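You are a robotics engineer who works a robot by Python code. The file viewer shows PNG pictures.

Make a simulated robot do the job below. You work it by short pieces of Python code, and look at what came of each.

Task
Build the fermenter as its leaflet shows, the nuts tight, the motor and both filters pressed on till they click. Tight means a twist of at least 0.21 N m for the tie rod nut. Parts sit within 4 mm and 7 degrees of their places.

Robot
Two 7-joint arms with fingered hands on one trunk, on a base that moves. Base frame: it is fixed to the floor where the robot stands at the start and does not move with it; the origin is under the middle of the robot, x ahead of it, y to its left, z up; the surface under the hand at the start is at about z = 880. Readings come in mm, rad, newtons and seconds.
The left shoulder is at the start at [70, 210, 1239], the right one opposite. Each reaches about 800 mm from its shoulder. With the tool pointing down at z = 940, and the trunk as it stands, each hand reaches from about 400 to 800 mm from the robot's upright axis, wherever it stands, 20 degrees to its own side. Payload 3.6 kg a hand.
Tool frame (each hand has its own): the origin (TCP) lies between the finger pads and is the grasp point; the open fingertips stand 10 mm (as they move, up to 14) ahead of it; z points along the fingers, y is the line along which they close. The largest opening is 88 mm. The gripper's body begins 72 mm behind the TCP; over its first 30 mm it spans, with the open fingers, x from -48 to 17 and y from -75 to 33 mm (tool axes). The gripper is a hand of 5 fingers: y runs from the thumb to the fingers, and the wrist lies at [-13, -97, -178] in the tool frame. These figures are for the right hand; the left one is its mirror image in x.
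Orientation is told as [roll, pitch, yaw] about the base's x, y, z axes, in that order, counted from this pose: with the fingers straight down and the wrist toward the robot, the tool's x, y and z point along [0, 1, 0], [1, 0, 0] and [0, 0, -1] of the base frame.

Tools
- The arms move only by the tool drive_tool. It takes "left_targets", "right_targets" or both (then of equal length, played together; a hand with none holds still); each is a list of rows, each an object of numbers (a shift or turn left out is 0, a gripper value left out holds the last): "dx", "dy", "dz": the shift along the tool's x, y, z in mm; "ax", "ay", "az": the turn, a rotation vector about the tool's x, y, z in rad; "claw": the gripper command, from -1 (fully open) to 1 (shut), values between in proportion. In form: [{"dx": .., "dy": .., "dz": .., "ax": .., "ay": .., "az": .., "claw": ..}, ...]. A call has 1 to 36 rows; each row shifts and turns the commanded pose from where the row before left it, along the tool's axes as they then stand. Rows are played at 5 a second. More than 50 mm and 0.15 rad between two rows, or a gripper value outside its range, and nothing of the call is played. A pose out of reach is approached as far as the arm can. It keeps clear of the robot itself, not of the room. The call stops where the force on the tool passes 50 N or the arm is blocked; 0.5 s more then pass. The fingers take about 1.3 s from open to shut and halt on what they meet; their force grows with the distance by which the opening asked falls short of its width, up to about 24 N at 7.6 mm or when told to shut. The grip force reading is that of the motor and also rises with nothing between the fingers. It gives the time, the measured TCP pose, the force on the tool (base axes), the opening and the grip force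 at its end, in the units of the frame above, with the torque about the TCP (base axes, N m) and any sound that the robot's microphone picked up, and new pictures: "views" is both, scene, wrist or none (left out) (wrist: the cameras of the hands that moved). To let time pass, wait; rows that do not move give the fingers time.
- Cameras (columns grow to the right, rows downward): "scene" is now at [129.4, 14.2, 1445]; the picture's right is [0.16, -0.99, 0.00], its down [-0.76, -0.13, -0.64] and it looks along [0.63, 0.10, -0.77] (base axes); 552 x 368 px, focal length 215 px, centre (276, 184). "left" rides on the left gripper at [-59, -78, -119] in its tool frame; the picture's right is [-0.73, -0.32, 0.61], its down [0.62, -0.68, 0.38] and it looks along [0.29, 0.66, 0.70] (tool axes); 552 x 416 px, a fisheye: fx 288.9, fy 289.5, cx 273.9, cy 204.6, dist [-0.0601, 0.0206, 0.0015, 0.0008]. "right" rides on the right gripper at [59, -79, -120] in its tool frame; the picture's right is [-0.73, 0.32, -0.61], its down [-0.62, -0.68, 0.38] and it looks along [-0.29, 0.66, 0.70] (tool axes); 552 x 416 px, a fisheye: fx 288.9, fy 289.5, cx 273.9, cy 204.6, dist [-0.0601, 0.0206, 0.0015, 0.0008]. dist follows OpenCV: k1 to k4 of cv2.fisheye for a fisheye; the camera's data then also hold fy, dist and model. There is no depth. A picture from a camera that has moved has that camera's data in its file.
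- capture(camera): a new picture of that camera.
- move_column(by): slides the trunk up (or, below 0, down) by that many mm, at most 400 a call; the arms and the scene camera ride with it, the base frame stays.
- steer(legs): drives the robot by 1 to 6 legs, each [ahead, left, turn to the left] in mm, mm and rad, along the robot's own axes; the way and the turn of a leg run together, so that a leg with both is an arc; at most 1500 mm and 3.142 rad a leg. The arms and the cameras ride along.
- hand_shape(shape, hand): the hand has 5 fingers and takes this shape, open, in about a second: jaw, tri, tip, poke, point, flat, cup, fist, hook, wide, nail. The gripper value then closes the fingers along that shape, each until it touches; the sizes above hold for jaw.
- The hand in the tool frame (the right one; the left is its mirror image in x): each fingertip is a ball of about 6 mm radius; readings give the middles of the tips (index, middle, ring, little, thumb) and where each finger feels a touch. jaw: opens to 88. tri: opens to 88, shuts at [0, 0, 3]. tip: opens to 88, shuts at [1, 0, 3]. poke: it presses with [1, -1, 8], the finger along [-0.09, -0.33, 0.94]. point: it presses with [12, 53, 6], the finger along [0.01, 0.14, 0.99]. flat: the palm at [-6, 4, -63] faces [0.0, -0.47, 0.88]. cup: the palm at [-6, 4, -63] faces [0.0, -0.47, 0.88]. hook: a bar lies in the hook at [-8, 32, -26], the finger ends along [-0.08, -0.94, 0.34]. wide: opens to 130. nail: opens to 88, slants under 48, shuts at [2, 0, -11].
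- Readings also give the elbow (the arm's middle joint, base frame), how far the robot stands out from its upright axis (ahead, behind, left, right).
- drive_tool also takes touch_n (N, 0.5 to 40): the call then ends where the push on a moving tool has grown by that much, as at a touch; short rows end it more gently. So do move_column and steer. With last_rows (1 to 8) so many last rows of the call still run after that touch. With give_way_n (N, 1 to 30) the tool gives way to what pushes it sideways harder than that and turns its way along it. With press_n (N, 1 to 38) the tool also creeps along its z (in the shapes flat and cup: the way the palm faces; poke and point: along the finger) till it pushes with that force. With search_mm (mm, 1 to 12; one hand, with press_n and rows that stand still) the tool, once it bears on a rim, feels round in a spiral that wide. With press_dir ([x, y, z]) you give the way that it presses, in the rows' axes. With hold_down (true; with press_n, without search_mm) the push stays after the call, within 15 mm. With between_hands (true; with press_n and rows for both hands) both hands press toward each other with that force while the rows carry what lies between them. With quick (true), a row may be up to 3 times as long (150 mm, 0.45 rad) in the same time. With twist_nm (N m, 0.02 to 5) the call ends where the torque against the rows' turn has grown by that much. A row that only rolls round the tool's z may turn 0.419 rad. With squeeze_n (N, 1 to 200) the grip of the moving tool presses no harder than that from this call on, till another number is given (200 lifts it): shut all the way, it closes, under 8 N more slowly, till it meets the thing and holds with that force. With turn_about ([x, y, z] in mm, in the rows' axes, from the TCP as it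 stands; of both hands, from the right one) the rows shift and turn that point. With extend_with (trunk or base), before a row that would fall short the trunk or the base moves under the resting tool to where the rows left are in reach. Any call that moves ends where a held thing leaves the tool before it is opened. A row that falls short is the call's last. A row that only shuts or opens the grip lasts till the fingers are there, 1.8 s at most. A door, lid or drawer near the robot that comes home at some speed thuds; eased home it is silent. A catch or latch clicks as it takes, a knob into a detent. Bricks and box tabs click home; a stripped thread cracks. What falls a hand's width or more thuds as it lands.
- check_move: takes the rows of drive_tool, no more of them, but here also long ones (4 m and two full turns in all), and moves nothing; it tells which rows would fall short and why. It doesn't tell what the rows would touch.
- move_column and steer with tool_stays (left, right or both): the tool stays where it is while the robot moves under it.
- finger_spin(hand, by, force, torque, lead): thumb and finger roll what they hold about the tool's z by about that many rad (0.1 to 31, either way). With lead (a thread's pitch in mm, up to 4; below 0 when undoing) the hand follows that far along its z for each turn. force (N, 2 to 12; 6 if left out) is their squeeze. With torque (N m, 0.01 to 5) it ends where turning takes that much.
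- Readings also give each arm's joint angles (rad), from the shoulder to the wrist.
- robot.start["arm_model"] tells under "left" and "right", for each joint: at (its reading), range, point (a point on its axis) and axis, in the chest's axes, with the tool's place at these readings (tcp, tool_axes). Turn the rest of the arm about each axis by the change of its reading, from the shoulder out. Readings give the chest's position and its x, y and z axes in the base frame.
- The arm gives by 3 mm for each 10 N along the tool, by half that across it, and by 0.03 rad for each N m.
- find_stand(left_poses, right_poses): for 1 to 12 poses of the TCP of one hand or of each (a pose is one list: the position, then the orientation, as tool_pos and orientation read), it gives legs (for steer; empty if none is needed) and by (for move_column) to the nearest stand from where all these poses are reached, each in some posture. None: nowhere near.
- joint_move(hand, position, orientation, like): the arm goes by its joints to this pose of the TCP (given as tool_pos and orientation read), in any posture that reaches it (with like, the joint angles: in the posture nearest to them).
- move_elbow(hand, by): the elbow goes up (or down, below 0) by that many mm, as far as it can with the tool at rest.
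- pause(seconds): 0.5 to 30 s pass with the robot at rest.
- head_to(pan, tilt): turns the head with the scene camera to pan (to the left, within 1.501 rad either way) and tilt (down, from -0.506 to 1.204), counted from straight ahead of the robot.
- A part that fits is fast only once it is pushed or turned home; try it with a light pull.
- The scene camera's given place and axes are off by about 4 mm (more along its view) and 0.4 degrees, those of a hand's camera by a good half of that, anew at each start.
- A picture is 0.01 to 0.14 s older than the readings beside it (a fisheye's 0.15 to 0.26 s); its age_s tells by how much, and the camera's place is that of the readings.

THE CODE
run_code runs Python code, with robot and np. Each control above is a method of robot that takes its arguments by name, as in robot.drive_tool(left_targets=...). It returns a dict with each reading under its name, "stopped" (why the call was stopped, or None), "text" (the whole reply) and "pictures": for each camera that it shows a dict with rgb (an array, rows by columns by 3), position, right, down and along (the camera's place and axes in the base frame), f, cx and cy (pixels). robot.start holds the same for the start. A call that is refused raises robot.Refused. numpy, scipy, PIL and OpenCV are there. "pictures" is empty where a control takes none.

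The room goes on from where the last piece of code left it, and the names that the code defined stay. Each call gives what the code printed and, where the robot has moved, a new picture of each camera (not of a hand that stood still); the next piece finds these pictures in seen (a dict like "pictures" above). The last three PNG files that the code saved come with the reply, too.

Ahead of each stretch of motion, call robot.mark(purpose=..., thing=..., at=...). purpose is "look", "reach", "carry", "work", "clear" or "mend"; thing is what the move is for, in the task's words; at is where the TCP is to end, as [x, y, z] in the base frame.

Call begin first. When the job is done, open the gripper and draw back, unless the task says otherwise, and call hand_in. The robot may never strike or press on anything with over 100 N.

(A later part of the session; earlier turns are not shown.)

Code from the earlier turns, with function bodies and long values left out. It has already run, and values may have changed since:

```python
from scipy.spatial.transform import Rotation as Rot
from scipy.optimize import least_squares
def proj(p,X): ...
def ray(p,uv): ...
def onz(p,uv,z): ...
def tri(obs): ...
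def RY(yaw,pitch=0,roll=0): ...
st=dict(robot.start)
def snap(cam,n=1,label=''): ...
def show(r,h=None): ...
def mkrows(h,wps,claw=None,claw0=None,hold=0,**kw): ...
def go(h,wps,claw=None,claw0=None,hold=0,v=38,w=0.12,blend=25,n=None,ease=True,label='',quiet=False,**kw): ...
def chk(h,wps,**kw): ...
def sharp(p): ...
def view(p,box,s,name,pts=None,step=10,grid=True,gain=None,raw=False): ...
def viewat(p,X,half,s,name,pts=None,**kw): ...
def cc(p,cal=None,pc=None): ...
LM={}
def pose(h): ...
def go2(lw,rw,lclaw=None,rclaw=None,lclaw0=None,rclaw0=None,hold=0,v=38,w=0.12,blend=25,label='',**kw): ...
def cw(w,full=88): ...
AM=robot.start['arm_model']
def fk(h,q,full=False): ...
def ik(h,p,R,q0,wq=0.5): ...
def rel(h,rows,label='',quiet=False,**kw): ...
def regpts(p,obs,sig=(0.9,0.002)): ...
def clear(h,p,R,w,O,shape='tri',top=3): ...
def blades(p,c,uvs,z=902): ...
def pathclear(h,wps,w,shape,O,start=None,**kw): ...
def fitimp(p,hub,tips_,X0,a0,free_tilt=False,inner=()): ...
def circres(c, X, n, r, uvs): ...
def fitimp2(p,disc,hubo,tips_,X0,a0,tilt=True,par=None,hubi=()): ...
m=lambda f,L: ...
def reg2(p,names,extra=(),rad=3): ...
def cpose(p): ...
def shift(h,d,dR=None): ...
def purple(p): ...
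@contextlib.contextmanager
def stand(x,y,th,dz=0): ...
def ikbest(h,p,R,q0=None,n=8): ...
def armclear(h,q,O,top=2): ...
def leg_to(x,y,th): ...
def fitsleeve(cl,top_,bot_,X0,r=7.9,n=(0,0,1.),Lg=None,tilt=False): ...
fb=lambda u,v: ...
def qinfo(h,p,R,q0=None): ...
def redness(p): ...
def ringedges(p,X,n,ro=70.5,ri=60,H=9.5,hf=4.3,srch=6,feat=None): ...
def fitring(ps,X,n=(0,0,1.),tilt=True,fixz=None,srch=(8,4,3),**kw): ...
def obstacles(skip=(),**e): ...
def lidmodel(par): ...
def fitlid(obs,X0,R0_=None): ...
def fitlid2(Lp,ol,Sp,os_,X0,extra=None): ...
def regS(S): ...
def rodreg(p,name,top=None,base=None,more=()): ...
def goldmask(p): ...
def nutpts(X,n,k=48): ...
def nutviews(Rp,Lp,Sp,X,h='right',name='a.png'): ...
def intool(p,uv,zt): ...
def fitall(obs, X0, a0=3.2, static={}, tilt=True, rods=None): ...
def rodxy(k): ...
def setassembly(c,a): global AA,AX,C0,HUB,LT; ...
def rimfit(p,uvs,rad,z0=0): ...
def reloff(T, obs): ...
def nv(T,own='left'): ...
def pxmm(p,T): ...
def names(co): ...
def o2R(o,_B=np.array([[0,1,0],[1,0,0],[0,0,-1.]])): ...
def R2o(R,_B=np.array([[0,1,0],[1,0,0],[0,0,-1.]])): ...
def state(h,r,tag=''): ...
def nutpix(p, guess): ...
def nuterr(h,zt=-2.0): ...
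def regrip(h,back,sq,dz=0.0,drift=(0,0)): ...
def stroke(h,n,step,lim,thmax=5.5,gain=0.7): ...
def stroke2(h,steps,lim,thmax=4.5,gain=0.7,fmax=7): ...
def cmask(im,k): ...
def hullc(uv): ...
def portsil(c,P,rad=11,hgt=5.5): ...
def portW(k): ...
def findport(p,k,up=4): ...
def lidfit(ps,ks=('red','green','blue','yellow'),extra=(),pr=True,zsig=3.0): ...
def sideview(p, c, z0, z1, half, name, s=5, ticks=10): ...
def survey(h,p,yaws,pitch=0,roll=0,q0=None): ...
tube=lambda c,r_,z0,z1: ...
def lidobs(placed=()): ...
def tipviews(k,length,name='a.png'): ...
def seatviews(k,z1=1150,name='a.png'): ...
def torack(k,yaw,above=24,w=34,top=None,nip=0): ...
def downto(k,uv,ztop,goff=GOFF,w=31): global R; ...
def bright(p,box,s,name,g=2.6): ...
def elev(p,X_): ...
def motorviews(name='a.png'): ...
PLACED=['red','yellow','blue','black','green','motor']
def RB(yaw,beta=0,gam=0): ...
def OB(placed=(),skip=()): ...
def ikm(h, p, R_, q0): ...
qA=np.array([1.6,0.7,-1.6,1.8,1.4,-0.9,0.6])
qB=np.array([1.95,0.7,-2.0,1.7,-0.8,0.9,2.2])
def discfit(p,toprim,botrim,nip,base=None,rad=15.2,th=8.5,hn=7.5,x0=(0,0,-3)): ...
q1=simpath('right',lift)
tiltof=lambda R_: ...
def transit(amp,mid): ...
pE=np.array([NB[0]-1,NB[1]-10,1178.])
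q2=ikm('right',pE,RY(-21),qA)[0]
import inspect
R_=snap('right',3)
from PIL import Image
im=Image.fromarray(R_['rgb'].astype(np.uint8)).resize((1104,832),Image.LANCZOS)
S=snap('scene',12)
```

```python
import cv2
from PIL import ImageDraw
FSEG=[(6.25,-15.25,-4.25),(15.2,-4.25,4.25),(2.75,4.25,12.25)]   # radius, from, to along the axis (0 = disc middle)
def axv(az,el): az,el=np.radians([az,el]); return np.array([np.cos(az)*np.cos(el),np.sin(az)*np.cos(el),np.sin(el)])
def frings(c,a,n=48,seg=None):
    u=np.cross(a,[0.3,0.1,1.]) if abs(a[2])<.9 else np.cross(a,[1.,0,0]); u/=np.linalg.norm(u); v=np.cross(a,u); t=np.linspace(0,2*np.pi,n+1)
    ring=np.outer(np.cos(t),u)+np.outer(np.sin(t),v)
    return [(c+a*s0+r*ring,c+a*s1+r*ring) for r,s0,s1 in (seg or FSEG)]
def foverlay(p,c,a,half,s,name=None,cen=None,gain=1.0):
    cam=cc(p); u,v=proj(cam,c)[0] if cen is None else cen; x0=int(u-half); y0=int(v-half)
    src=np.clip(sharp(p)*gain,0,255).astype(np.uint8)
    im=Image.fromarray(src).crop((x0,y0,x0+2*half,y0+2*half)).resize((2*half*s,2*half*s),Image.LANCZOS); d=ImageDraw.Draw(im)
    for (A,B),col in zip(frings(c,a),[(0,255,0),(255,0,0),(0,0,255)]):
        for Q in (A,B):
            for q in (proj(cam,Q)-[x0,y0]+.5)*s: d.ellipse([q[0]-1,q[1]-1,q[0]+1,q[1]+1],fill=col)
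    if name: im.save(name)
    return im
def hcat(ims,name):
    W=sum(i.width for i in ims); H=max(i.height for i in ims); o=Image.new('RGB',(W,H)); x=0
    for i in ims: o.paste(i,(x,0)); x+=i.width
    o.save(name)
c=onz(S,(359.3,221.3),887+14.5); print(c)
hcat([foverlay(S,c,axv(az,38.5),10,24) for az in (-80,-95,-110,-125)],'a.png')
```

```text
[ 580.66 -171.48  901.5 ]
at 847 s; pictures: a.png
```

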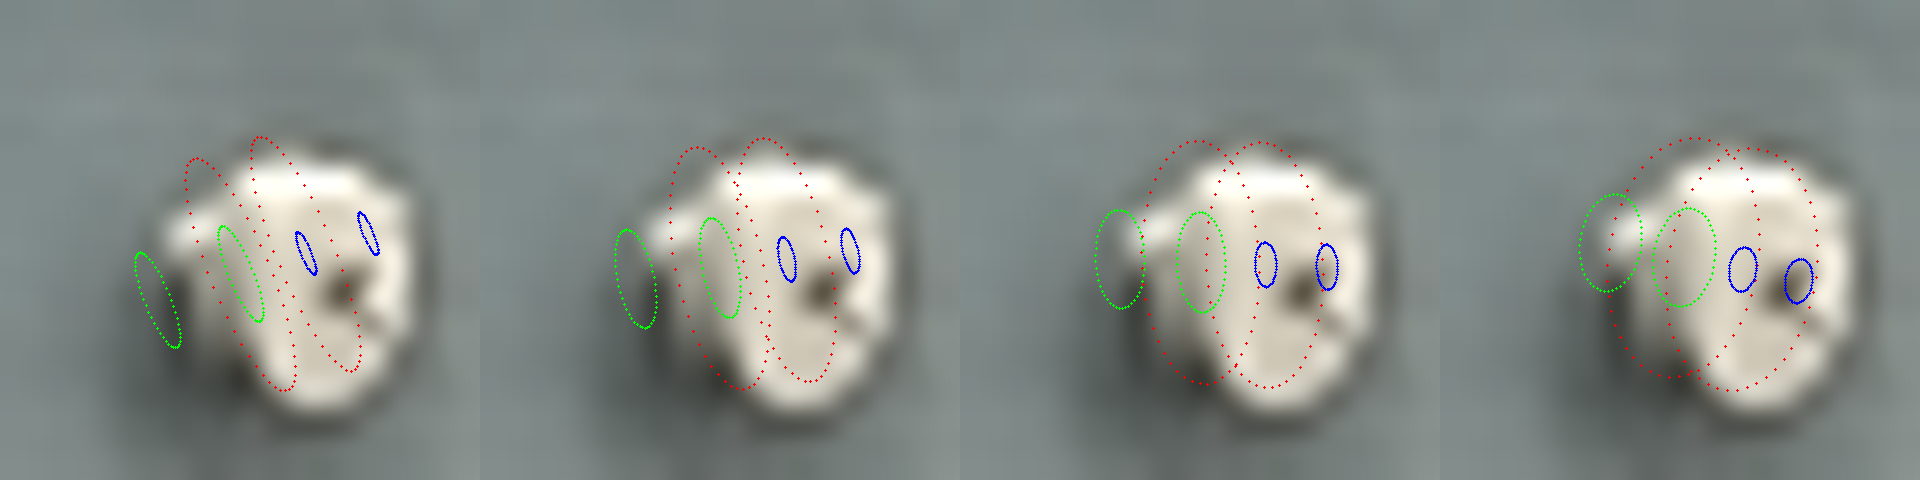

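```python
def RF(az,el,phi=0):
    # tool z against the filter's axis, closing axis level (phi turns it about the axis)
    a=axv(az,el); y=axv(az+90,0); z=-a; x=np.cross(y,z)
    return np.c_[x,y,z]@Rot.from_rotvec([0,0,np.radians(phi)]).as_matrix()
WF=np.array([581.,-172,901.5]); O=OB(PLACED)
print(RF(-115,90).round(2), RY(-25).round(2))
qnow=np.array(st['right_joint angles'])
for az in (-100,-115,-130):
  for el in (38.5,45,55):
    for phi in (-15,0,15):
        Rr=RF(az,el,phi); p=WF-Rr[:,2]*3
        q,e,mg,j=ikm('right',p,Rr,np.array([1.6,.5,-1.6,1.8,0.6,-0.5,1.]))
        J=fk('right',q,True)[2]
        print(az,el,phi,q.round(2),'e %.1f mg %.2f j%d'%(e,mg,j),'elbow',J[3].round(),'wrist',J[5].round(),clear('right',p,Rr,42,O,'tri',top=1))
```

```text
[[ 0.42  0.91  0.  ]
 [ 0.91 -0.42  0.  ]
 [ 0.    0.   -1.  ]] [[ 0.42  0.91  0.  ]
 [ 0.91 -0.42  0.  ]
 [ 0.    0.   -1.  ]]
-100 38.5 -15 [ 0.46  1.07 -1.08  1.74  0.36  0.04  1.57] e 0.0 mg 0.77 j4 elbow [ 248. -466. 1118.] wrist [ 463. -318.  985.] [(3.7, 'mat', [0, -27, 2])]
-100 38.5 0 [ 0.67  1.11 -1.33  1.83 -0.07 -0.18  2.3 ] e 0.0 mg 0.68 j4 elbow [ 266. -472. 1143.] wrist [ 460. -302. 1004.] [(4.3, 'mat', [-7, 27, 2])]
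-100 38.5 15 [ 0.86  1.12 -1.52  1.89  0.24 -0.36  2.3 ] e 0.0 mg 0.62 j4 elbow [ 283. -472. 1162.] wrist [ 462. -287. 1024.] [(-1.0, 'mat', [-7, 27, 2])]
-100 45 -15 [ 0.64  1.11 -1.28  1.8  -0.09 -0.09  2.03] e 0.0 mg 0.71 j4 elbow [ 264. -471. 1139.] wrist [ 465. -308. 1003.] [(4.3, 'mat', [0, -27, 2])]
-100 45 0 [ 0.93  1.12 -1.61  1.88 -0.03 -0.31  2.3 ] e 0.0 mg 0.63 j4 elbow [ 287. -472. 1168.] wrist [ 462. -290. 1020.] [(4.9, 'mat', [-7, 27, 2])]
-100 45 15 [ 1.05  1.1  -1.71  1.93  0.26 -0.49  2.3 ] e 0.0 mg 0.58 j4 elbow [ 301. -469. 1180.] wrist [ 465. -272. 1038.] [(0.2, 'mat', [-7, 27, 2])]
-100 55 -15 [ 1.16  1.1  -1.87  1.88 -0.18 -0.28  2.24] e 0.0 mg 0.64 j4 elbow [ 307. -469. 1192.] wrist [ 469. -288. 1028.] [(5.3, 'mat', [0, -27, 2])]
-100 55 0 [ 1.19  1.08 -1.87  1.94  0.14 -0.49  2.17] e 0.0 mg 0.57 j4 elbow [ 314. -466. 1194.] wrist [ 466. -267. 1042.] [(6.0, 'mat', [-7, 27, 2])]
-100 55 15 [ 1.23  1.05 -1.87  1.97  0.36 -0.68  2.23] e 0.0 mg 0.54 j4 elbow [ 325. -459. 1197.] wrist [ 469. -247. 1057.] [(2.1, 'mat', [-7, 27, 2])]
-115 38.5 -15 [ 0.22  1.   -0.86  1.89 -0.42 -0.31  2.3 ] e 0.0 mg 0.63 j4 elbow [ 219. -457. 1090.] wrist [ 430. -283.  985.] [(3.7, 'mat', [0, -27, 2])]
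-115 38.5 0 [ 0.33  1.03 -0.97  1.95 -0.13 -0.51  2.3 ] e 0.0 mg 0.56 j4 elbow [ 234. -460. 1101.] wrist [ 430. -266. 1004.] [(4.3, 'mat', [-7, 27, 2])]
-115 38.5 15 [ 0.38  1.01 -0.97  2.    0.13 -0.7   2.3 ] e 0.0 mg 0.52 j4 elbow [ 243. -457. 1101.] wrist [ 437. -252. 1024.] [(-1.0, 'mat', [-7, 27, 2])]
-115 45 -15 [ 0.5   1.08 -1.18  1.93 -0.32 -0.45  2.3 ] e 0.0 mg 0.58 j4 elbow [ 251. -468. 1123.] wrist [ 434. -274. 1003.] [(4.3, 'mat', [0, -27, 2])]
-115 45 0 [ 0.57  1.07 -1.23  1.99 -0.06 -0.64  2.3 ] e 0.0 mg 0.52 j4 elbow [ 262. -465. 1126.] wrist [ 435. -255. 1020.] [(4.9, 'mat', [-7, 27, 2])]
-115 45 15 [ 0.59  1.03 -1.18  2.02  0.17 -0.83  2.32] e 0.0 mg 0.49 j4 elbow [ 269. -459. 1121.] wrist [ 443. -239. 1038.] [(0.2, 'mat', [-7, 27, 2])]
-115 55 -15 [ 1.03  1.09 -1.75  1.99 -0.16 -0.63  2.3 ] e 0.0 mg 0.52 j4 elbow [ 301. -467. 1174.] wrist [ 442. -255. 1028.] [(5.3, 'mat', [0, -27, 2])]
-115 55 0 [ 0.99  1.06 -1.66  2.03  0.08 -0.82  2.31] e 0.0 mg 0.49 j4 elbow [ 307. -461. 1166.] wrist [ 445. -234. 1042.] [(6.0, 'mat', [-7, 27, 2])]
-115 55 15 [ 0.98  1.01 -1.59  2.03  0.27 -1.    2.37] e 0.0 mg 0.41 j6 elbow [ 316. -452. 1159.] wrist [ 454. -215. 1057.] [(2.1, 'mat', [-7, 27, 2])]
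-130 38.5 -15 [ 0.1   0.89 -0.77  1.98 -0.48 -0.64  2.3 ] e 0.0 mg 0.53 j4 elbow [ 202. -436. 1059.] wrist [ 406. -240.  985.] [(3.7, 'mat', [0, -27, 2])]
-130 38.5 0 [-0.17  0.38 -0.2   2.03 -0.   -0.75  1.51] e 0.0 mg 0.48 j4 elbow [ 136. -320.  977.] wrist [ 411. -224. 1004.] [(4.3, 'mat', [-7, 27, 2])]
-130 38.5 15 [-0.11  0.37 -0.24  2.06 -0.   -0.99  1.73] e 0.0 mg 0.42 j6 elbow [ 152. -317.  975.] wrist [ 421. -212. 1024.] [(-1.0, 'mat', [-7, 27, 2])]
-130 45 -15 [ 0.04  0.8  -0.62  2.02 -0.23 -0.71  1.92] e 0.0 mg 0.49 j4 elbow [ 191. -420. 1041.] wrist [ 413. -232. 1003.] [(4.3, 'mat', [0, -27, 2])]
-130 45 0 [-0.14  0.3  -0.17  2.05 -0.   -0.91  1.35] e 0.0 mg 0.46 j4 elbow [ 143. -297.  969.] wrist [ 419. -214. 1020.] [(4.9, 'mat', [-7, 27, 2])]
-130 45 15 [ 0.29  0.84 -0.83  2.07  0.03 -1.14  2.31] e 0.0 mg 0.27 j6 elbow [ 241. -423. 1058.] wrist [ 431. -201. 1038.] [(0.2, 'mat', [-7, 27, 2])]
-130 55 -15 [-0.04  0.55 -0.37  2.05 -0.   -0.92  1.34] e 0.0 mg 0.46 j4 elbow [ 174. -362.  997.] wrist [ 426. -217. 1028.] [(5.3, 'mat', [0, -27, 2])]
-130 55 0 [ 0.68  0.96 -1.31  2.07  0.03 -1.15  2.31] e 0.0 mg 0.26 j6 elbow [ 292. -443. 1114.] wrist [ 433. -197. 1042.] [(6.0, 'mat', [-7, 27, 2])]
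-130 55 15 [ 0.68  0.89 -1.24  2.05  0.19 -1.32  2.41] e 0.0 mg 0.10 j6 elbow [ 301. -430. 1104.] wrist [ 447. -181. 1057.] [(2.1, 'mat', [-7, 27, 2])]
at 847 s; pictures: none, as the robot has not moved
```

```python
Rg=RF(-115,45,-3); pPre=WF+70*axv(-115,45)
qg,e,mg,j=ikm('right',pPre,Rg,np.array([1.0,1.0,-1.6,2.0,-0.1,-0.6,2.3])); print(qg.round(2),e,mg,j,pPre)
def jpath(qa,qb,n=10):
    return [fk('right',qa+(qb-qa)*s) for s in np.linspace(0,1,n+1)]
qg2,_,_=ik('right',pPre,Rg,np.array([1.0,1.0,-1.7,2.0,-0.3,-0.6,2.4])); print(qg2.round(2))
for qq in (qg,qg2):
  print('--')
  for s,(p,Rr) in zip(np.linspace(0,1,11),jpath(qnow,qq)):
    q=qnow+(qq-qnow)*s
    print(p.round(),'tilt',np.degrees(np.arccos(-Rr[2,2])).round(),clear('right',p,Rr,42,O,'tri',top=2),armclear('right',q,O,1),fk('right',q,True)[2][3].round())
```

```text
[ 0.58  1.29 -1.2   2.13 -0.02 -0.55  2.3 ] 0.006175086003210339 0.38021025310540235 4 [ 560.08 -216.86  951.  ]
[ 1.01  1.31 -1.68  2.13 -0.15 -0.56  2.53]
--
[ 661.  -73. 1169.] tilt 18.0 [(114.6, 'lid', [0, -27, 2]), (123.1, 'nut far', [7, 27, 2])] [(188.5, 'post')] [ 390. -396. 1340.]
[ 652.  -60. 1149.] tilt 27.0 [(86.2, 'lid', [0, -27, 2]), (102.7, 'nut far', [7, 27, 2])] [(191.6, 'post')] [ 388. -408. 1308.]
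[ 645.  -55. 1132.] tilt 36.0 [(65.6, 'lid', [0, -27, 2]), (91.1, 'nut far', [7, 27, 2])] [(181.8, 'lid')] [ 381. -420. 1278.]
[ 641.  -59. 1117.] tilt 43.0 [(52.1, 'lid', [0, -27, 2]), (80.3, 'gasket', [0, -27, 2])] [(163.1, 'lid')] [ 370. -432. 1250.]
[ 638.  -69. 1100.] tilt 49.0 [(46.8, 'lid', [0, -27, 2]), (75.4, 'gasket', [0, -27, 2])] [(151.8, 'lid')] [ 354. -443. 1227.]
[ 634.  -85. 1080.] tilt 53.0 [(51.3, 'lid', [0, -27, 2]), (78.8, 'gasket', [0, -27, 2])] [(147.9, 'lid')] [ 336. -454. 1207.]
[ 629. -107. 1058.] tilt 55.0 [(63.9, 'lid', [0, -27, 2]), (89.0, 'gasket', [0, -27, 2])] [(150.5, 'lid')] [ 315. -464. 1192.]
[ 619. -132. 1032.] tilt 55.0 [(83.4, 'lid', [2, -34, -12]), (98.1, 'rack', [-7, 27, 2])] [(158.2, 'lid')] [ 293. -474. 1182.]
[ 605. -160. 1005.] tilt 53.0 [(77.3, 'rack', [-7, 27, 2]), (105.5, 'mat', [0, -27, 2])] [(169.4, 'lid')] [ 271. -483. 1176.]
[ 586. -188.  978.] tilt 50.0 [(68.9, 'rack', [-7, 37, -6]), (80.2, 'mat', [0, -27, 2])] [(182.6, 'lid')] [ 250. -491. 1175.]
[ 560. -217.  951.] tilt 45.0 [(53.3, 'mat', [-7, 27, 2]), (82.4, 'rack', [8, 37, -6])] [(196.4, 'lid')] [ 230. -498. 1179.]
--
[ 661.  -73. 1169.] tilt 18.0 [(114.6, 'lid', [0, -27, 2]), (123.1, 'nut far', [7, 27, 2])] [(188.5, 'post')] [ 390. -396. 1340.]
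[ 655.  -69. 1148.] tilt 26.0 [(92.2, 'lid', [0, -27, 2]), (109.0, 'nut far', [7, 27, 2])] [(189.2, 'post')] [ 386. -409. 1316.]
[ 649.  -70. 1129.] tilt 32.0 [(74.9, 'lid', [0, -27, 2]), (100.9, 'nut far', [7, 27, 2])] [(191.7, 'lid')] [ 379. -422. 1294.]
[ 645.  -75. 1111.] tilt 38.0 [(63.7, 'lid', [0, -27, 2]), (92.3, 'gasket', [0, -27, 2])] [(175.2, 'lid')] [ 368. -434. 1273.]
[ 640.  -85. 1092.] tilt 43.0 [(60.1, 'lid', [0, -27, 2]), (88.2, 'gasket', [0, -27, 2])] [(164.3, 'lid')] [ 356. -445. 1255.]
[ 634. -100. 1071.] tilt 47.0 [(63.8, 'lid', [0, -27, 2]), (91.0, 'gasket', [0, -27, 2])] [(159.0, 'lid')] [ 341. -456. 1239.]
[ 627. -118. 1049.] tilt 49.0 [(74.7, 'lid', [2, -34, -12]), (99.2, 'gasket', [0, -27, 2])] [(159.1, 'lid')] [ 324. -466. 1226.]
[ 617. -139. 1026.] tilt 50.0 [(91.3, 'lid', [2, -34, -12]), (92.1, 'rack', [-7, 27, 2])] [(163.9, 'lid')] [ 307. -475. 1216.]
[ 603. -163. 1001.] tilt 50.0 [(74.9, 'rack', [-7, 27, 2]), (101.5, 'mat', [0, -27, 2])] [(172.4, 'lid')] [ 288. -484. 1209.]
[ 584. -189.  976.] tilt 48.0 [(68.8, 'rack', [-7, 37, -6]), (78.3, 'mat', [0, -27, 2])] [(183.6, 'lid')] [ 269. -492. 1206.]
[ 560. -217.  951.] tilt 45.0 [(53.3, 'mat', [-7, 27, 2]), (82.4, 'rack', [8, 37, -6])] [(196.4, 'lid')] [ 250. -498. 1205.]
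at 847 s; pictures: none, as the robot has not moved
```

```python
JP=jpath(qnow,qg2,8); p0,R0_=pose('right')
W=[]
for s,(p,Rr) in zip(np.linspace(0,1,9)[1:],JP[1:]):
    pl=p0+(pPre-p0)*s
    W.append((0.5*(p+pl),Rr))
W[-1]=(pPre,Rg)
pathclear('right',W,42,'tri',O)
chk('right',W,v=34,w=0.11); print(len(mkrows('right',W,v=34,w=0.11)))
```

```text
mat (53.3, 41, [560, -217, 951], [-7, 27, 2])
   lid (71.9, 14, [633, -104, 1092], [0, -27, 2])
   rack (74.1, 35, [579, -193, 977], [-7, 37, -6])
   gasket (100.0, 14, [633, -104, 1092], [0, -27, 2])
   glass (106.4, 15, [631, -107, 1087], [0, -27, 2])
every row is in reach
right fingertips at the last pose, as now bent (base frame): [[566.0, -211.0, 955.0], [561.0, -221.0, 945.0], [536.0, -265.0, 975.0], [531.0, -274.0, 971.0], [559.0, -214.0, 951.0]]
16
at 847 s; pictures: scene
```

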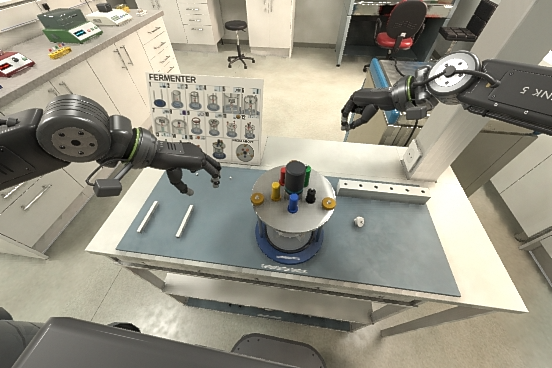

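```python
robot.mark(purpose='mend',thing='white filter',at=[float(v) for v in WF])
r=go('right',W,claw=cw(44),claw0=1.0,v=34,w=0.11,hold=1,views='none')
print(st['right_joint angles'])
Rp=snap('right',5); Sp=snap('scene',5)
a=foverlay(Rp,WF,axv(-115,38.5),50,8); 
hcat([Image.fromarray(Rp['rgb']).resize((1060,800),Image.LANCZOS),a],'a.png')
```

```text
right pos [561.0, -216.4, 952.8] ori [ 44.9  -2.5 -22.7] F [-0.7, -0.4, 0.6] T [-0.01, 0.03, 0.04] w 42.4 gf 0.0
t 851.4 stopped: None ["right joints allow a turn about the tool's z of: [2.967, -0.524]"]
[1.147, 1.307, -1.841, 2.136, -0.204, -0.569, 2.606]
at 851 s; pictures: scene, right, a.png
```

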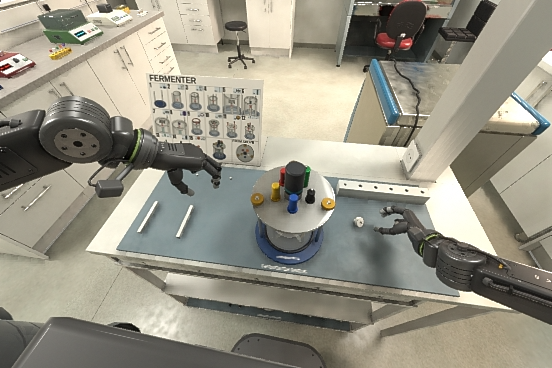

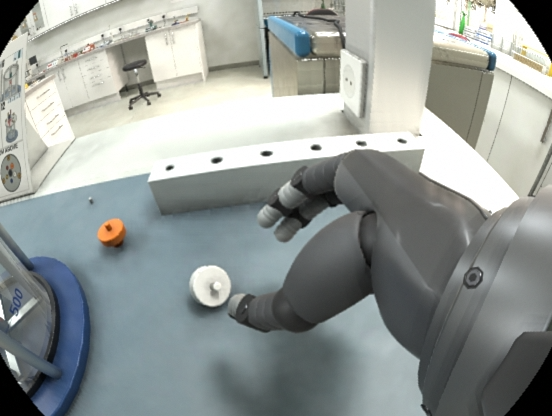

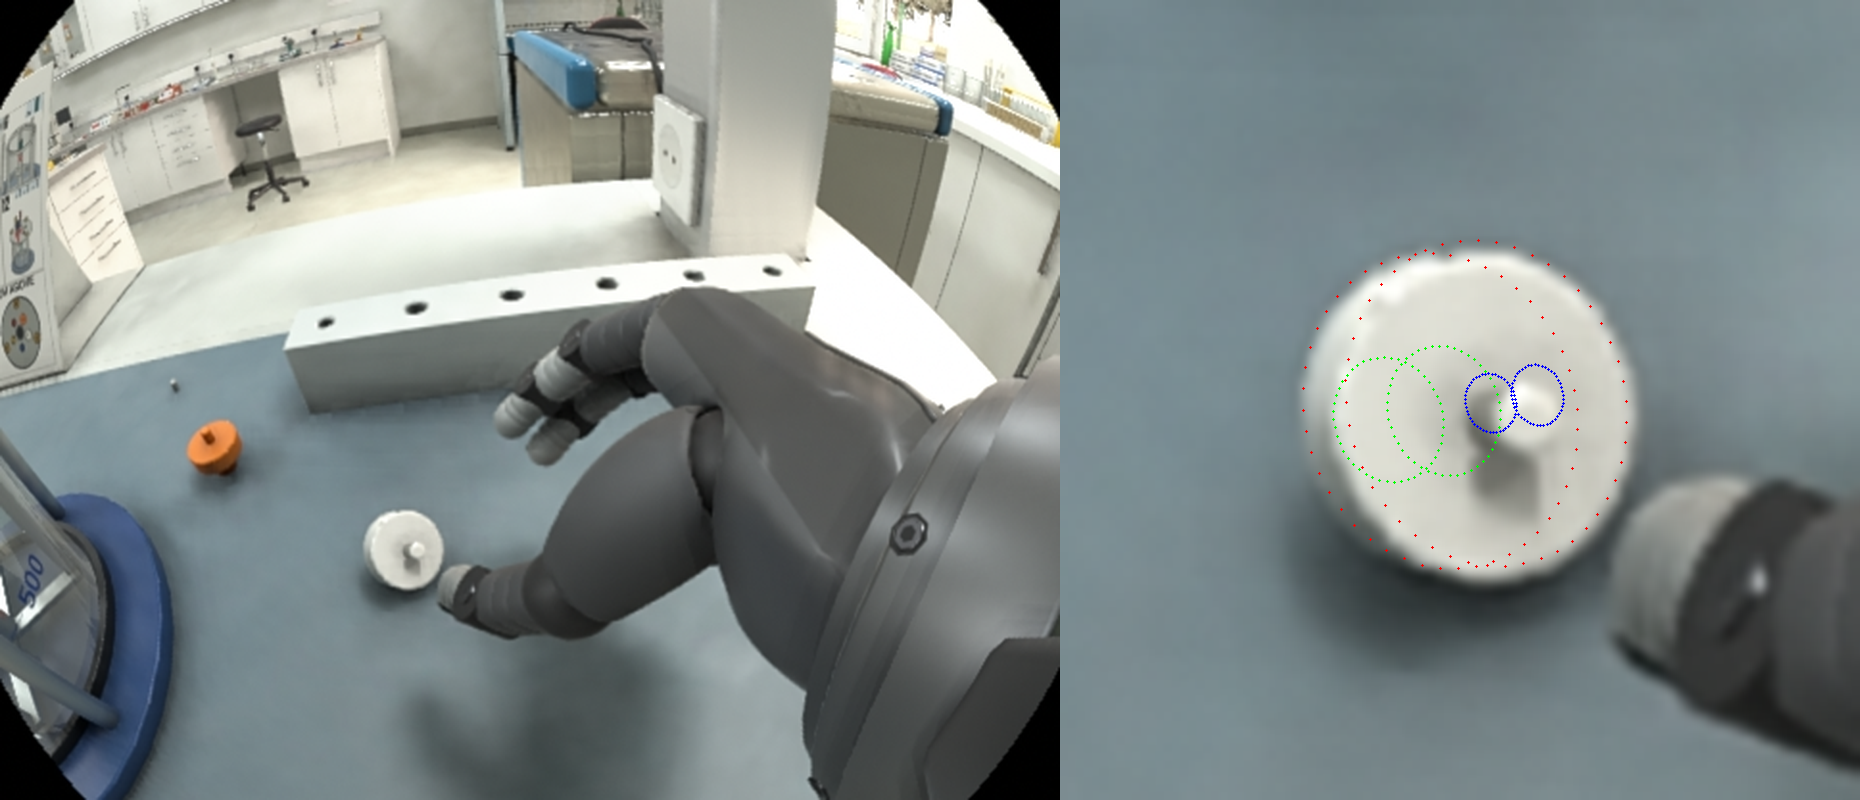

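```python
view(Rp,(184,260,240,316),16,'a.png',step=5,gain=0.9)
view(Rp,(90,212,134,256),20,'b.png',step=5)
```

```text
at 851 s; pictures: a.png, b.png
```

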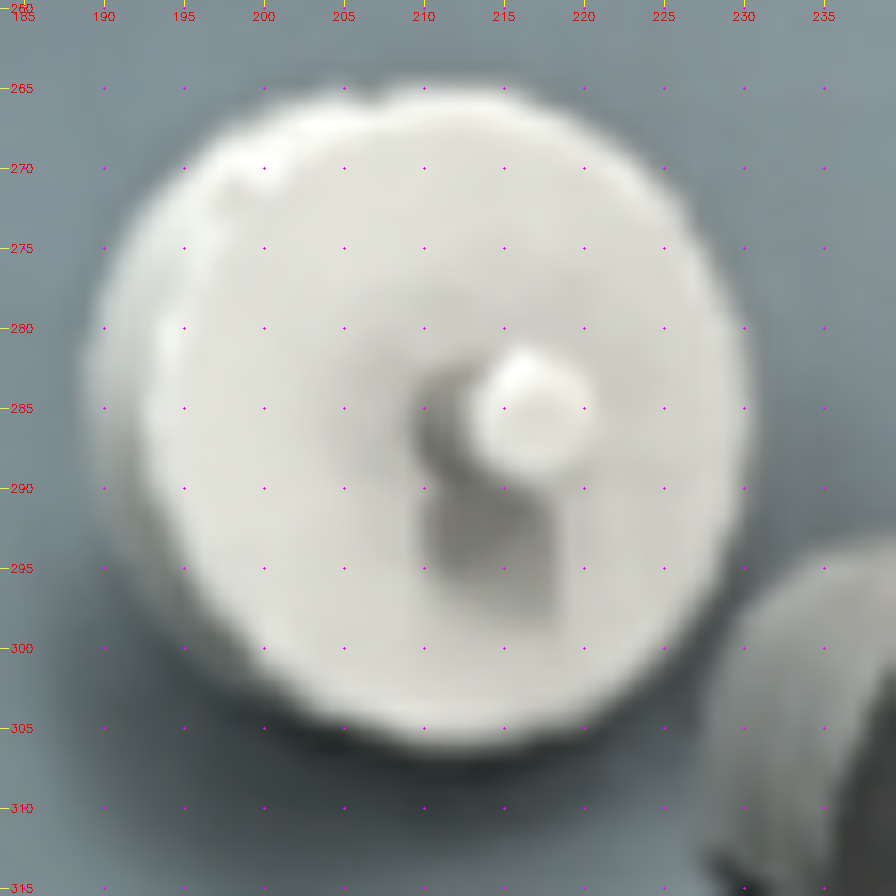

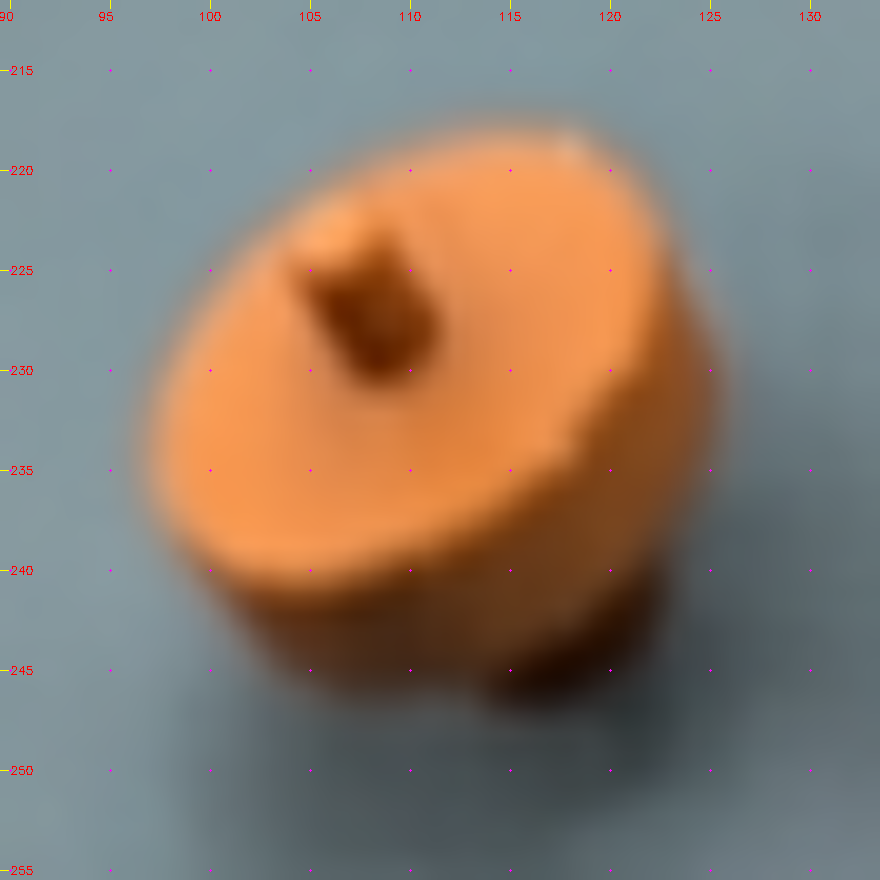

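```python
def cdist(pts,cur):
    out=[]
    for u in np.atleast_2d(pts):
        dd=np.linalg.norm(cur[:-1]-u,axis=1); i=dd.argmin(); t=cur[i+1]-cur[i-1 if i else -2]; nn=np.array([t[1],-t[0]])/np.linalg.norm(t); out.append((np.array(u)-cur[i])@nn)
    return out
def fres(p,c,a,top,bot,nip,rad,th,hn,sock=(),ls=11,rs=6.25):
    cam=cc(p); (s0,s1),(b,t),(n0,n1)=frings(c,a,180,[(rs,-th/2-ls,-th/2),(rad,-th/2,th/2),(2.75,th/2,th/2+hn)])
    o=cdist(top,proj(cam,t))
    if len(bot): o+=cdist(bot,proj(cam,b))
    if len(sock): o+=cdist(sock,proj(cam,s0))
    if nip is not None: o+=list(proj(cam,c+a*(th/2+hn))[0]-nip)
    return o
otop=[(96.5,234),(98,227.7),(102,222.8),(108,219.1),(115,217.6),(120,219.3),(122.5,224),(121.5,229.5),(117.3,235),(111,239.2),(105,240.8),(100,239.7)]
obot=[(125.7,231),(124.7,236),(121,241),(116,244.3),(108,246.4),(104,245.3)]
osock=[(116.5,247.1),(120,245.8),(122.5,242.5)]
print(LM['orange'])
def f(x): return np.r_[fres(Rp,x[:3],np.array([0,0,1.]),otop,obot,(106.3,223.0),x[3],x[4],x[5],osock,x[6]),(x[2]-x[4]/2-x[6]-887)*0.7]
s=least_squares(f,[637,-67,903,15,8.5,8,11]); print('orange',s.x.round(2),s.fun.std().round(2)); xo=s.x
wtop=[(212,264.5),(220,267.1),(226,272.3),(229.8,280),(230.7,286),(229,294.5),(225,300.2),(219,305),(212,306.5),(205,304.8),(199.8,301),(195,295),(192.7,286)]
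wbot=[(203,265.2),(197,267.7),(192.3,272.6),(189.2,280),(188.7,285),(190,292),(193.5,298.4),(198,302.5)]
for rad in (15,15.2,15.5):
    def f(x): return np.r_[fres(Rp,x[:3],axv(x[3],x[4]),wtop,wbot,(217,285.4),rad,xo[4],xo[5]),(proj(cc(Sp),x[:3])[0]-(359.5,221.6))*0.7]
    s=least_squares(f,[581,-172,901.5,-120,40]); el=np.radians(s.x[4]); print(rad,'white',s.x.round(2),s.fun.std().round(2),'lowest rim z',(s.x[2]-rad*np.cos(el)-xo[4]/2*np.sin(el)).round(1),s.fun[-4:].round(2))
```

```text
[638.09 -65.44 914.03]
orange [642.8  -62.64 903.21  15.7    8.56   7.78  11.93] 0.28
15 white [ 576.92 -173.78  906.47 -126.07   39.62] 0.21 lowest rim z 892.2 [ 0.06  0.23 -0.5  -0.35]
15.2 white [ 578.16 -173.22  904.55 -125.8    39.47] 0.24 lowest rim z 890.1 [ 0.07  0.21 -0.78 -0.4 ]
15.5 white [ 579.99 -172.4   901.71 -125.35   39.23] 0.3 lowest rim z 887.0 [ 0.08  0.19 -1.19 -0.46]
at 851 s; pictures: none, as the robot has not moved
```

```python
WF=np.array([579.,-172.8,903.]); aW=axv(-125.6,39.4)
Rg=RF(-125,41,-2); pG=WF-Rg@np.array([0,0.7,2.7]); pN=pG-Rg[:,2]*14
W=[(pG-Rg[:,2]*35,Rg),(pN,Rg)]
pathclear('right',W+[(pG,Rg)],42,'tri',O); r=chk('right',W+[(pG,Rg)],v=14,w=0.06)
if 'every row' in r['text']:
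    r=go('right',W,v=14,w=0.06,hold=1,views='none'); state('right',r); print(st['right_joint angles'])
    Rq=snap('right',6); Sq=snap('scene',4)
    hcat([Image.fromarray(Rq['rgb']).resize((1060,800),Image.LANCZOS),foverlay(Rq,WF,aW,50,8)],'a.png')
```

```text
mat (6.5, 10, [577, -174, 905], [-7, 27, 2])
   rack (62.0, 10, [577, -174, 905], [8, 37, -6])
   base (81.2, 10, [577, -174, 905], [0, -27, 2])
   lid (88.7, 10, [577, -174, 905], [66, -85, -129])
every row is in reach
right fingertips at the last pose, as now bent (base frame): [[603.0, -184.0, 908.0], [599.0, -192.0, 896.0], [544.0, -212.0, 918.0], [538.0, -220.0, 914.0], [555.0, -157.0, 901.0]]
right pos [569.7, -183.6, 914.2] ori [ 49.1  -1.3 -33.9] F [0.5, -0.5, 0.4] T [0.03, -0.01, -0.04] w 42.2 gf 0.1
t 853.1 stopped: None ["right joints allow a turn about the tool's z of: [1.571, -0.698]"]
 yaw -33.9 p [ 569.7 -183.6  914.2] Ftool [ 0.2  0.7 -0.4] Tz -0.04 w 42.2 idx [ 7.7 27.   3.2] mid [-6.9 27.6  3.3] th [  0.5 -28.6   3. ] 
[0.925, 1.115, -1.723, 2.079, -0.335, -0.859, 2.815]
at 853 s; pictures: scene, right, a.png
```

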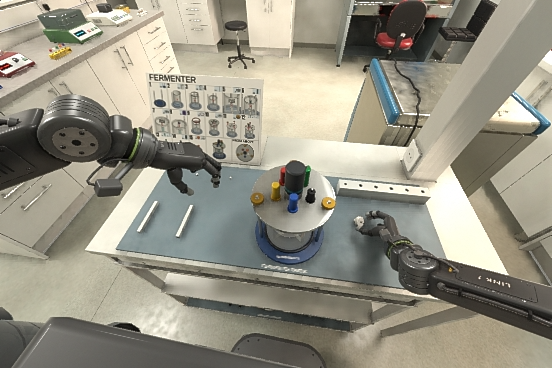

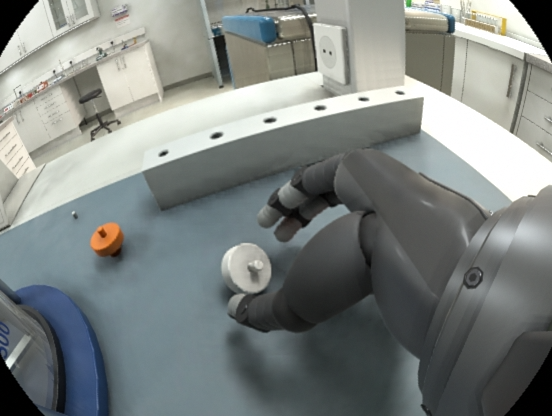

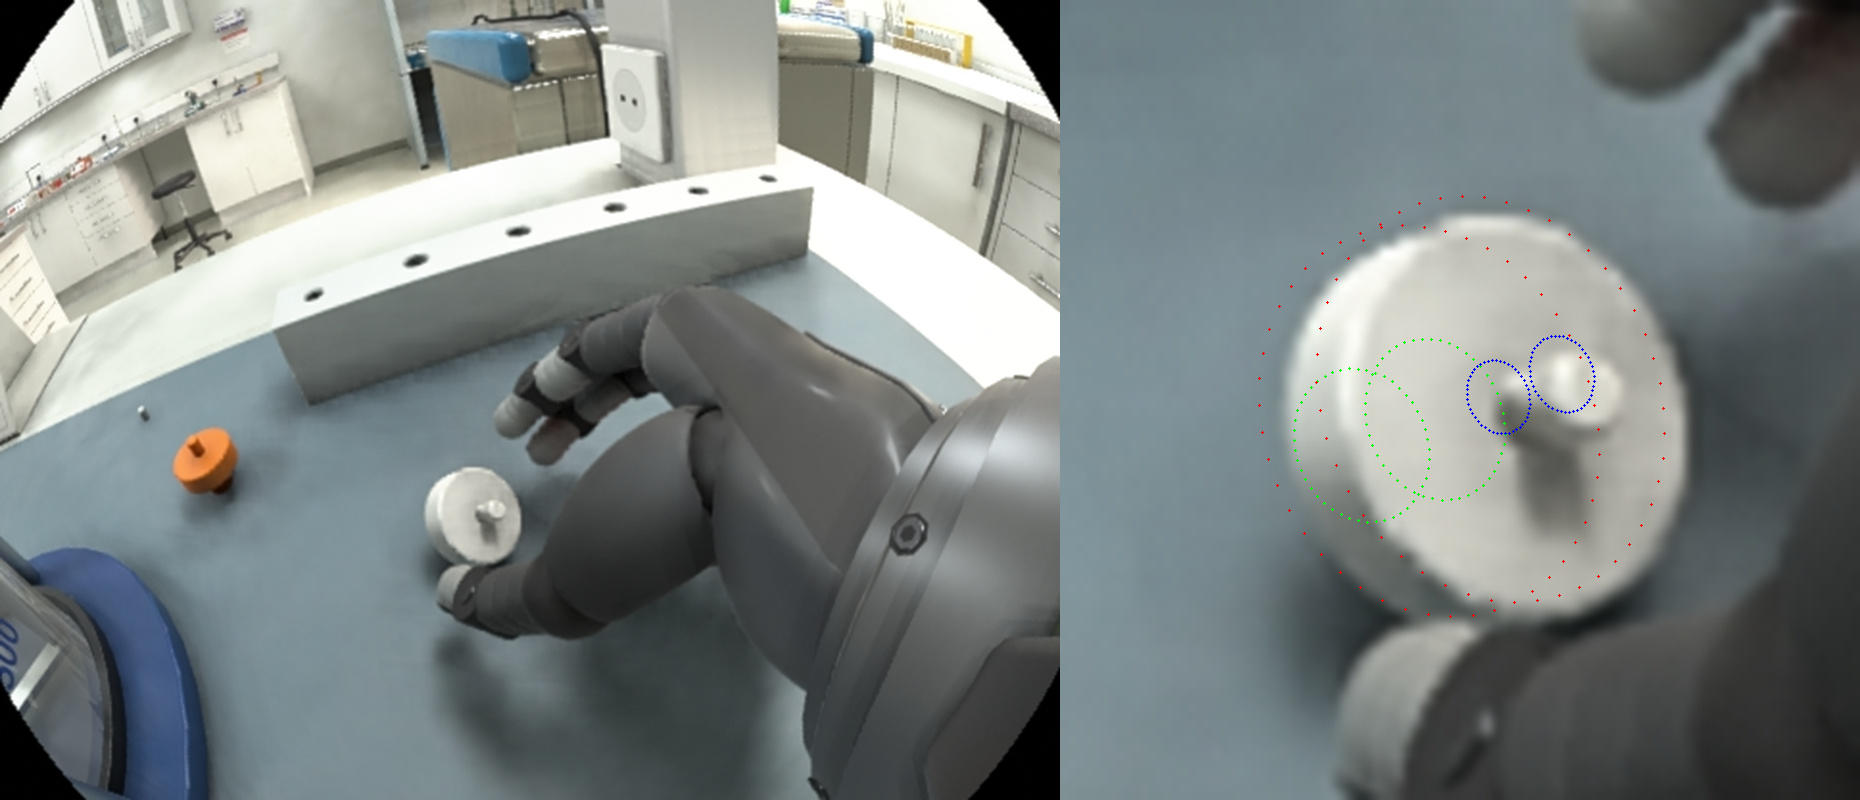

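```python
view(Rq,(217,238,277,298),15,'a.png',step=5,gain=0.9)
view(Rq,(86,217,130,261),20,'b.png',step=5)
```

```text
at 853 s; pictures: a.png, b.png
```

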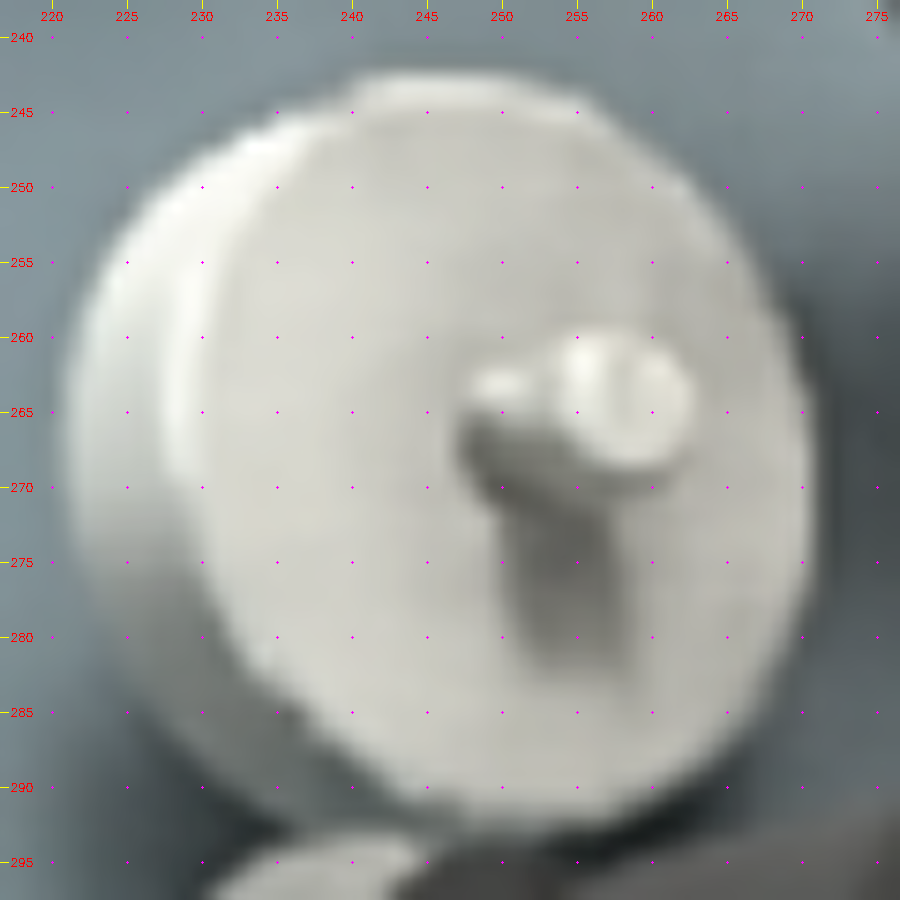

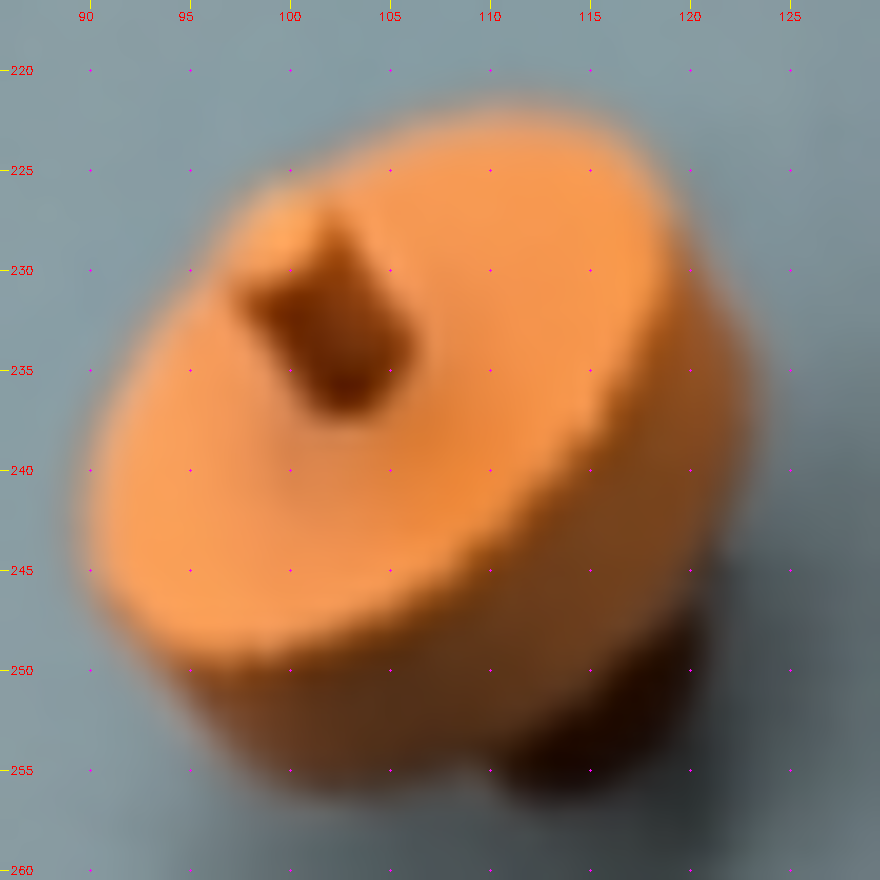

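```python
wtop2=[(245,242.2),(251,242.6),(256,244.5),(262,249.5),(267,256),(270.3,264),(271,272),(269.5,280),(265,287),(258,291.5),(251,292.4),(243,289.8),(236,284),(231,277),(228,268)]
wbot2=[(235,245.2),(229,248.2),(224,253.5),(221.3,261),(220.6,267),(222,276),(225,284),(230,289.7)]
otop2=[(89.5,242),(91.3,236),(95.5,230.3),(104,223.7),(111,221.8),(116,223),(119,228),(118,234),(114,240),(108,245.6),(102,249),(96,249.8),(91.5,247.7)]
obot2=[(123.5,237),(122.5,242),(119,248),(114,252.5),(108,255.3),(102,256.3),(98,254.6)]
osock2=[(113.5,256.7),(117.5,255),(120.3,251.5)]
def f(x):
    a=axv(x[3],x[4]); k=x[5]; rad,th,hn=15*k,x[6],x[7]; up=np.array([0,0,1.])
    return np.r_[fres(Rp,x[:3],a,wtop,wbot,(217,285.4),rad,th,hn),fres(Rq,x[:3],a,wtop2,wbot2,(258.2,264),rad,th,hn),
        fres(Rp,x[8:11],up,otop,obot,(106.3,223.0),rad,th,hn,osock,x[11]),fres(Rq,x[8:11],up,otop2,obot2,(99.5,228.4),rad,th,hn,osock2,x[11])]
s=least_squares(f,[579,-172,903,-125,40,1,8.5,8,640,-64,903,11]); x=s.x; print(x.round(2),s.fun.std().round(2),'rad',15*x[5])
el=np.radians(x[4]); print('lowest rim z',x[2]-15*x[5]*np.cos(el)-x[6]/2*np.sin(el),'orange bottom',x[10]-x[6]/2-x[11])
p,Rr=pose('right'); print('in tool',Rr.T@(x[:3]-p),'axis',Rr.T@axv(x[3],x[4]))
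for rad in (14.5,15,15.5,16):
    def f(x): return fres(Rq,x[:3],axv(x[3],x[4]),wtop2,wbot2,(258.2,264),rad,rad*8.56/15.7,rad*7.8/15.7)
    s=least_squares(f,[581,-172,901.5,-120,40]); el=np.radians(s.x[4]); print(rad,'white',s.x.round(2),s.fun.std().round(2),'lowest rim z',(s.x[2]-rad*np.cos(el)-4.2*np.sin(el)).round(1),'in tool',(Rr.T@(s.x[:3]-p)).round(1))
print('scene px',proj(cc(Sq),x[:3]))
```

```text
[ 577.37 -173.79  903.7  -122.88   39.4     1.02    8.64    7.72  643.76  -62.51  900.87   11.55] 1.03 rad 15.289487400337512
lowest rim z 889.1465937032445 orange bottom 884.9978421801072
in tool [ 0.18  0.67 16.27] axis [-0.03  0.03 -1.  ]
14.5 white [ 572.28 -174.65  909.22 -124.13   39.14] 0.35 lowest rim z 895.3 in tool [ 2.1 -3.   9.9]
15 white [ 575.71 -174.35  904.79 -124.13   39.14] 0.35 lowest rim z 890.5 in tool [ 0.1 -0.4 14.5]
15.5 white [ 579.15 -174.05  900.37 -124.13   39.14] 0.35 lowest rim z 885.7 in tool [-1.9  2.2 19.1]
16 white [ 582.58 -173.74  895.94 -124.13   39.14] 0.35 lowest rim z 880.9 in tool [-3.8  4.8 23.6]
scene px [[358.79 221.06]]
at 853 s; pictures: none, as the robot has not moved
```

```python
p,Rr=pose('right'); pG=p+Rr@np.array([-1.0,0.65,13.2])
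r=go('right',[(pG,Rr)],v=5,hold=1,views='none',touch_n=4); state('right',r)
p2,R2=pose('right'); print('moved in tool',Rr.T@(p2-p)); print(r.get('right_touch'))
Rq2=snap('right',6)
cW=p+Rr@np.array([-0.8,0.8,16.6]); aW=axv(-124,39.2)
hcat([foverlay(Rq2,cW,aW,50,9)],'a.png'); print('pred in tool',R2.T@(cW-p2))
```

```text
right pos [575.1, -176.3, 903.5] ori [ 49.1  -1.4 -33.9] F [-0.4, 0.5, -0.9] T [0.0, 0.0, 0.0] w 42.2 gf 0.2
t 854.5 stopped: None ["right joints allow a turn about the tool's z of: [1.571, -0.698]"]
 yaw -33.9 p [ 575.1 -176.3  903.5] Ftool [-0.5 -0.6  0.7] Tz 0.0 w 42.2 idx [ 7.7 27.   3.2] mid [-6.9 27.6  3.3] th [  0.5 -28.6   3. ] 
moved in tool [-2.15  0.18 13.87]
None
pred in tool [1.35 0.62 2.73]
at 855 s; pictures: scene, right, a.png
```

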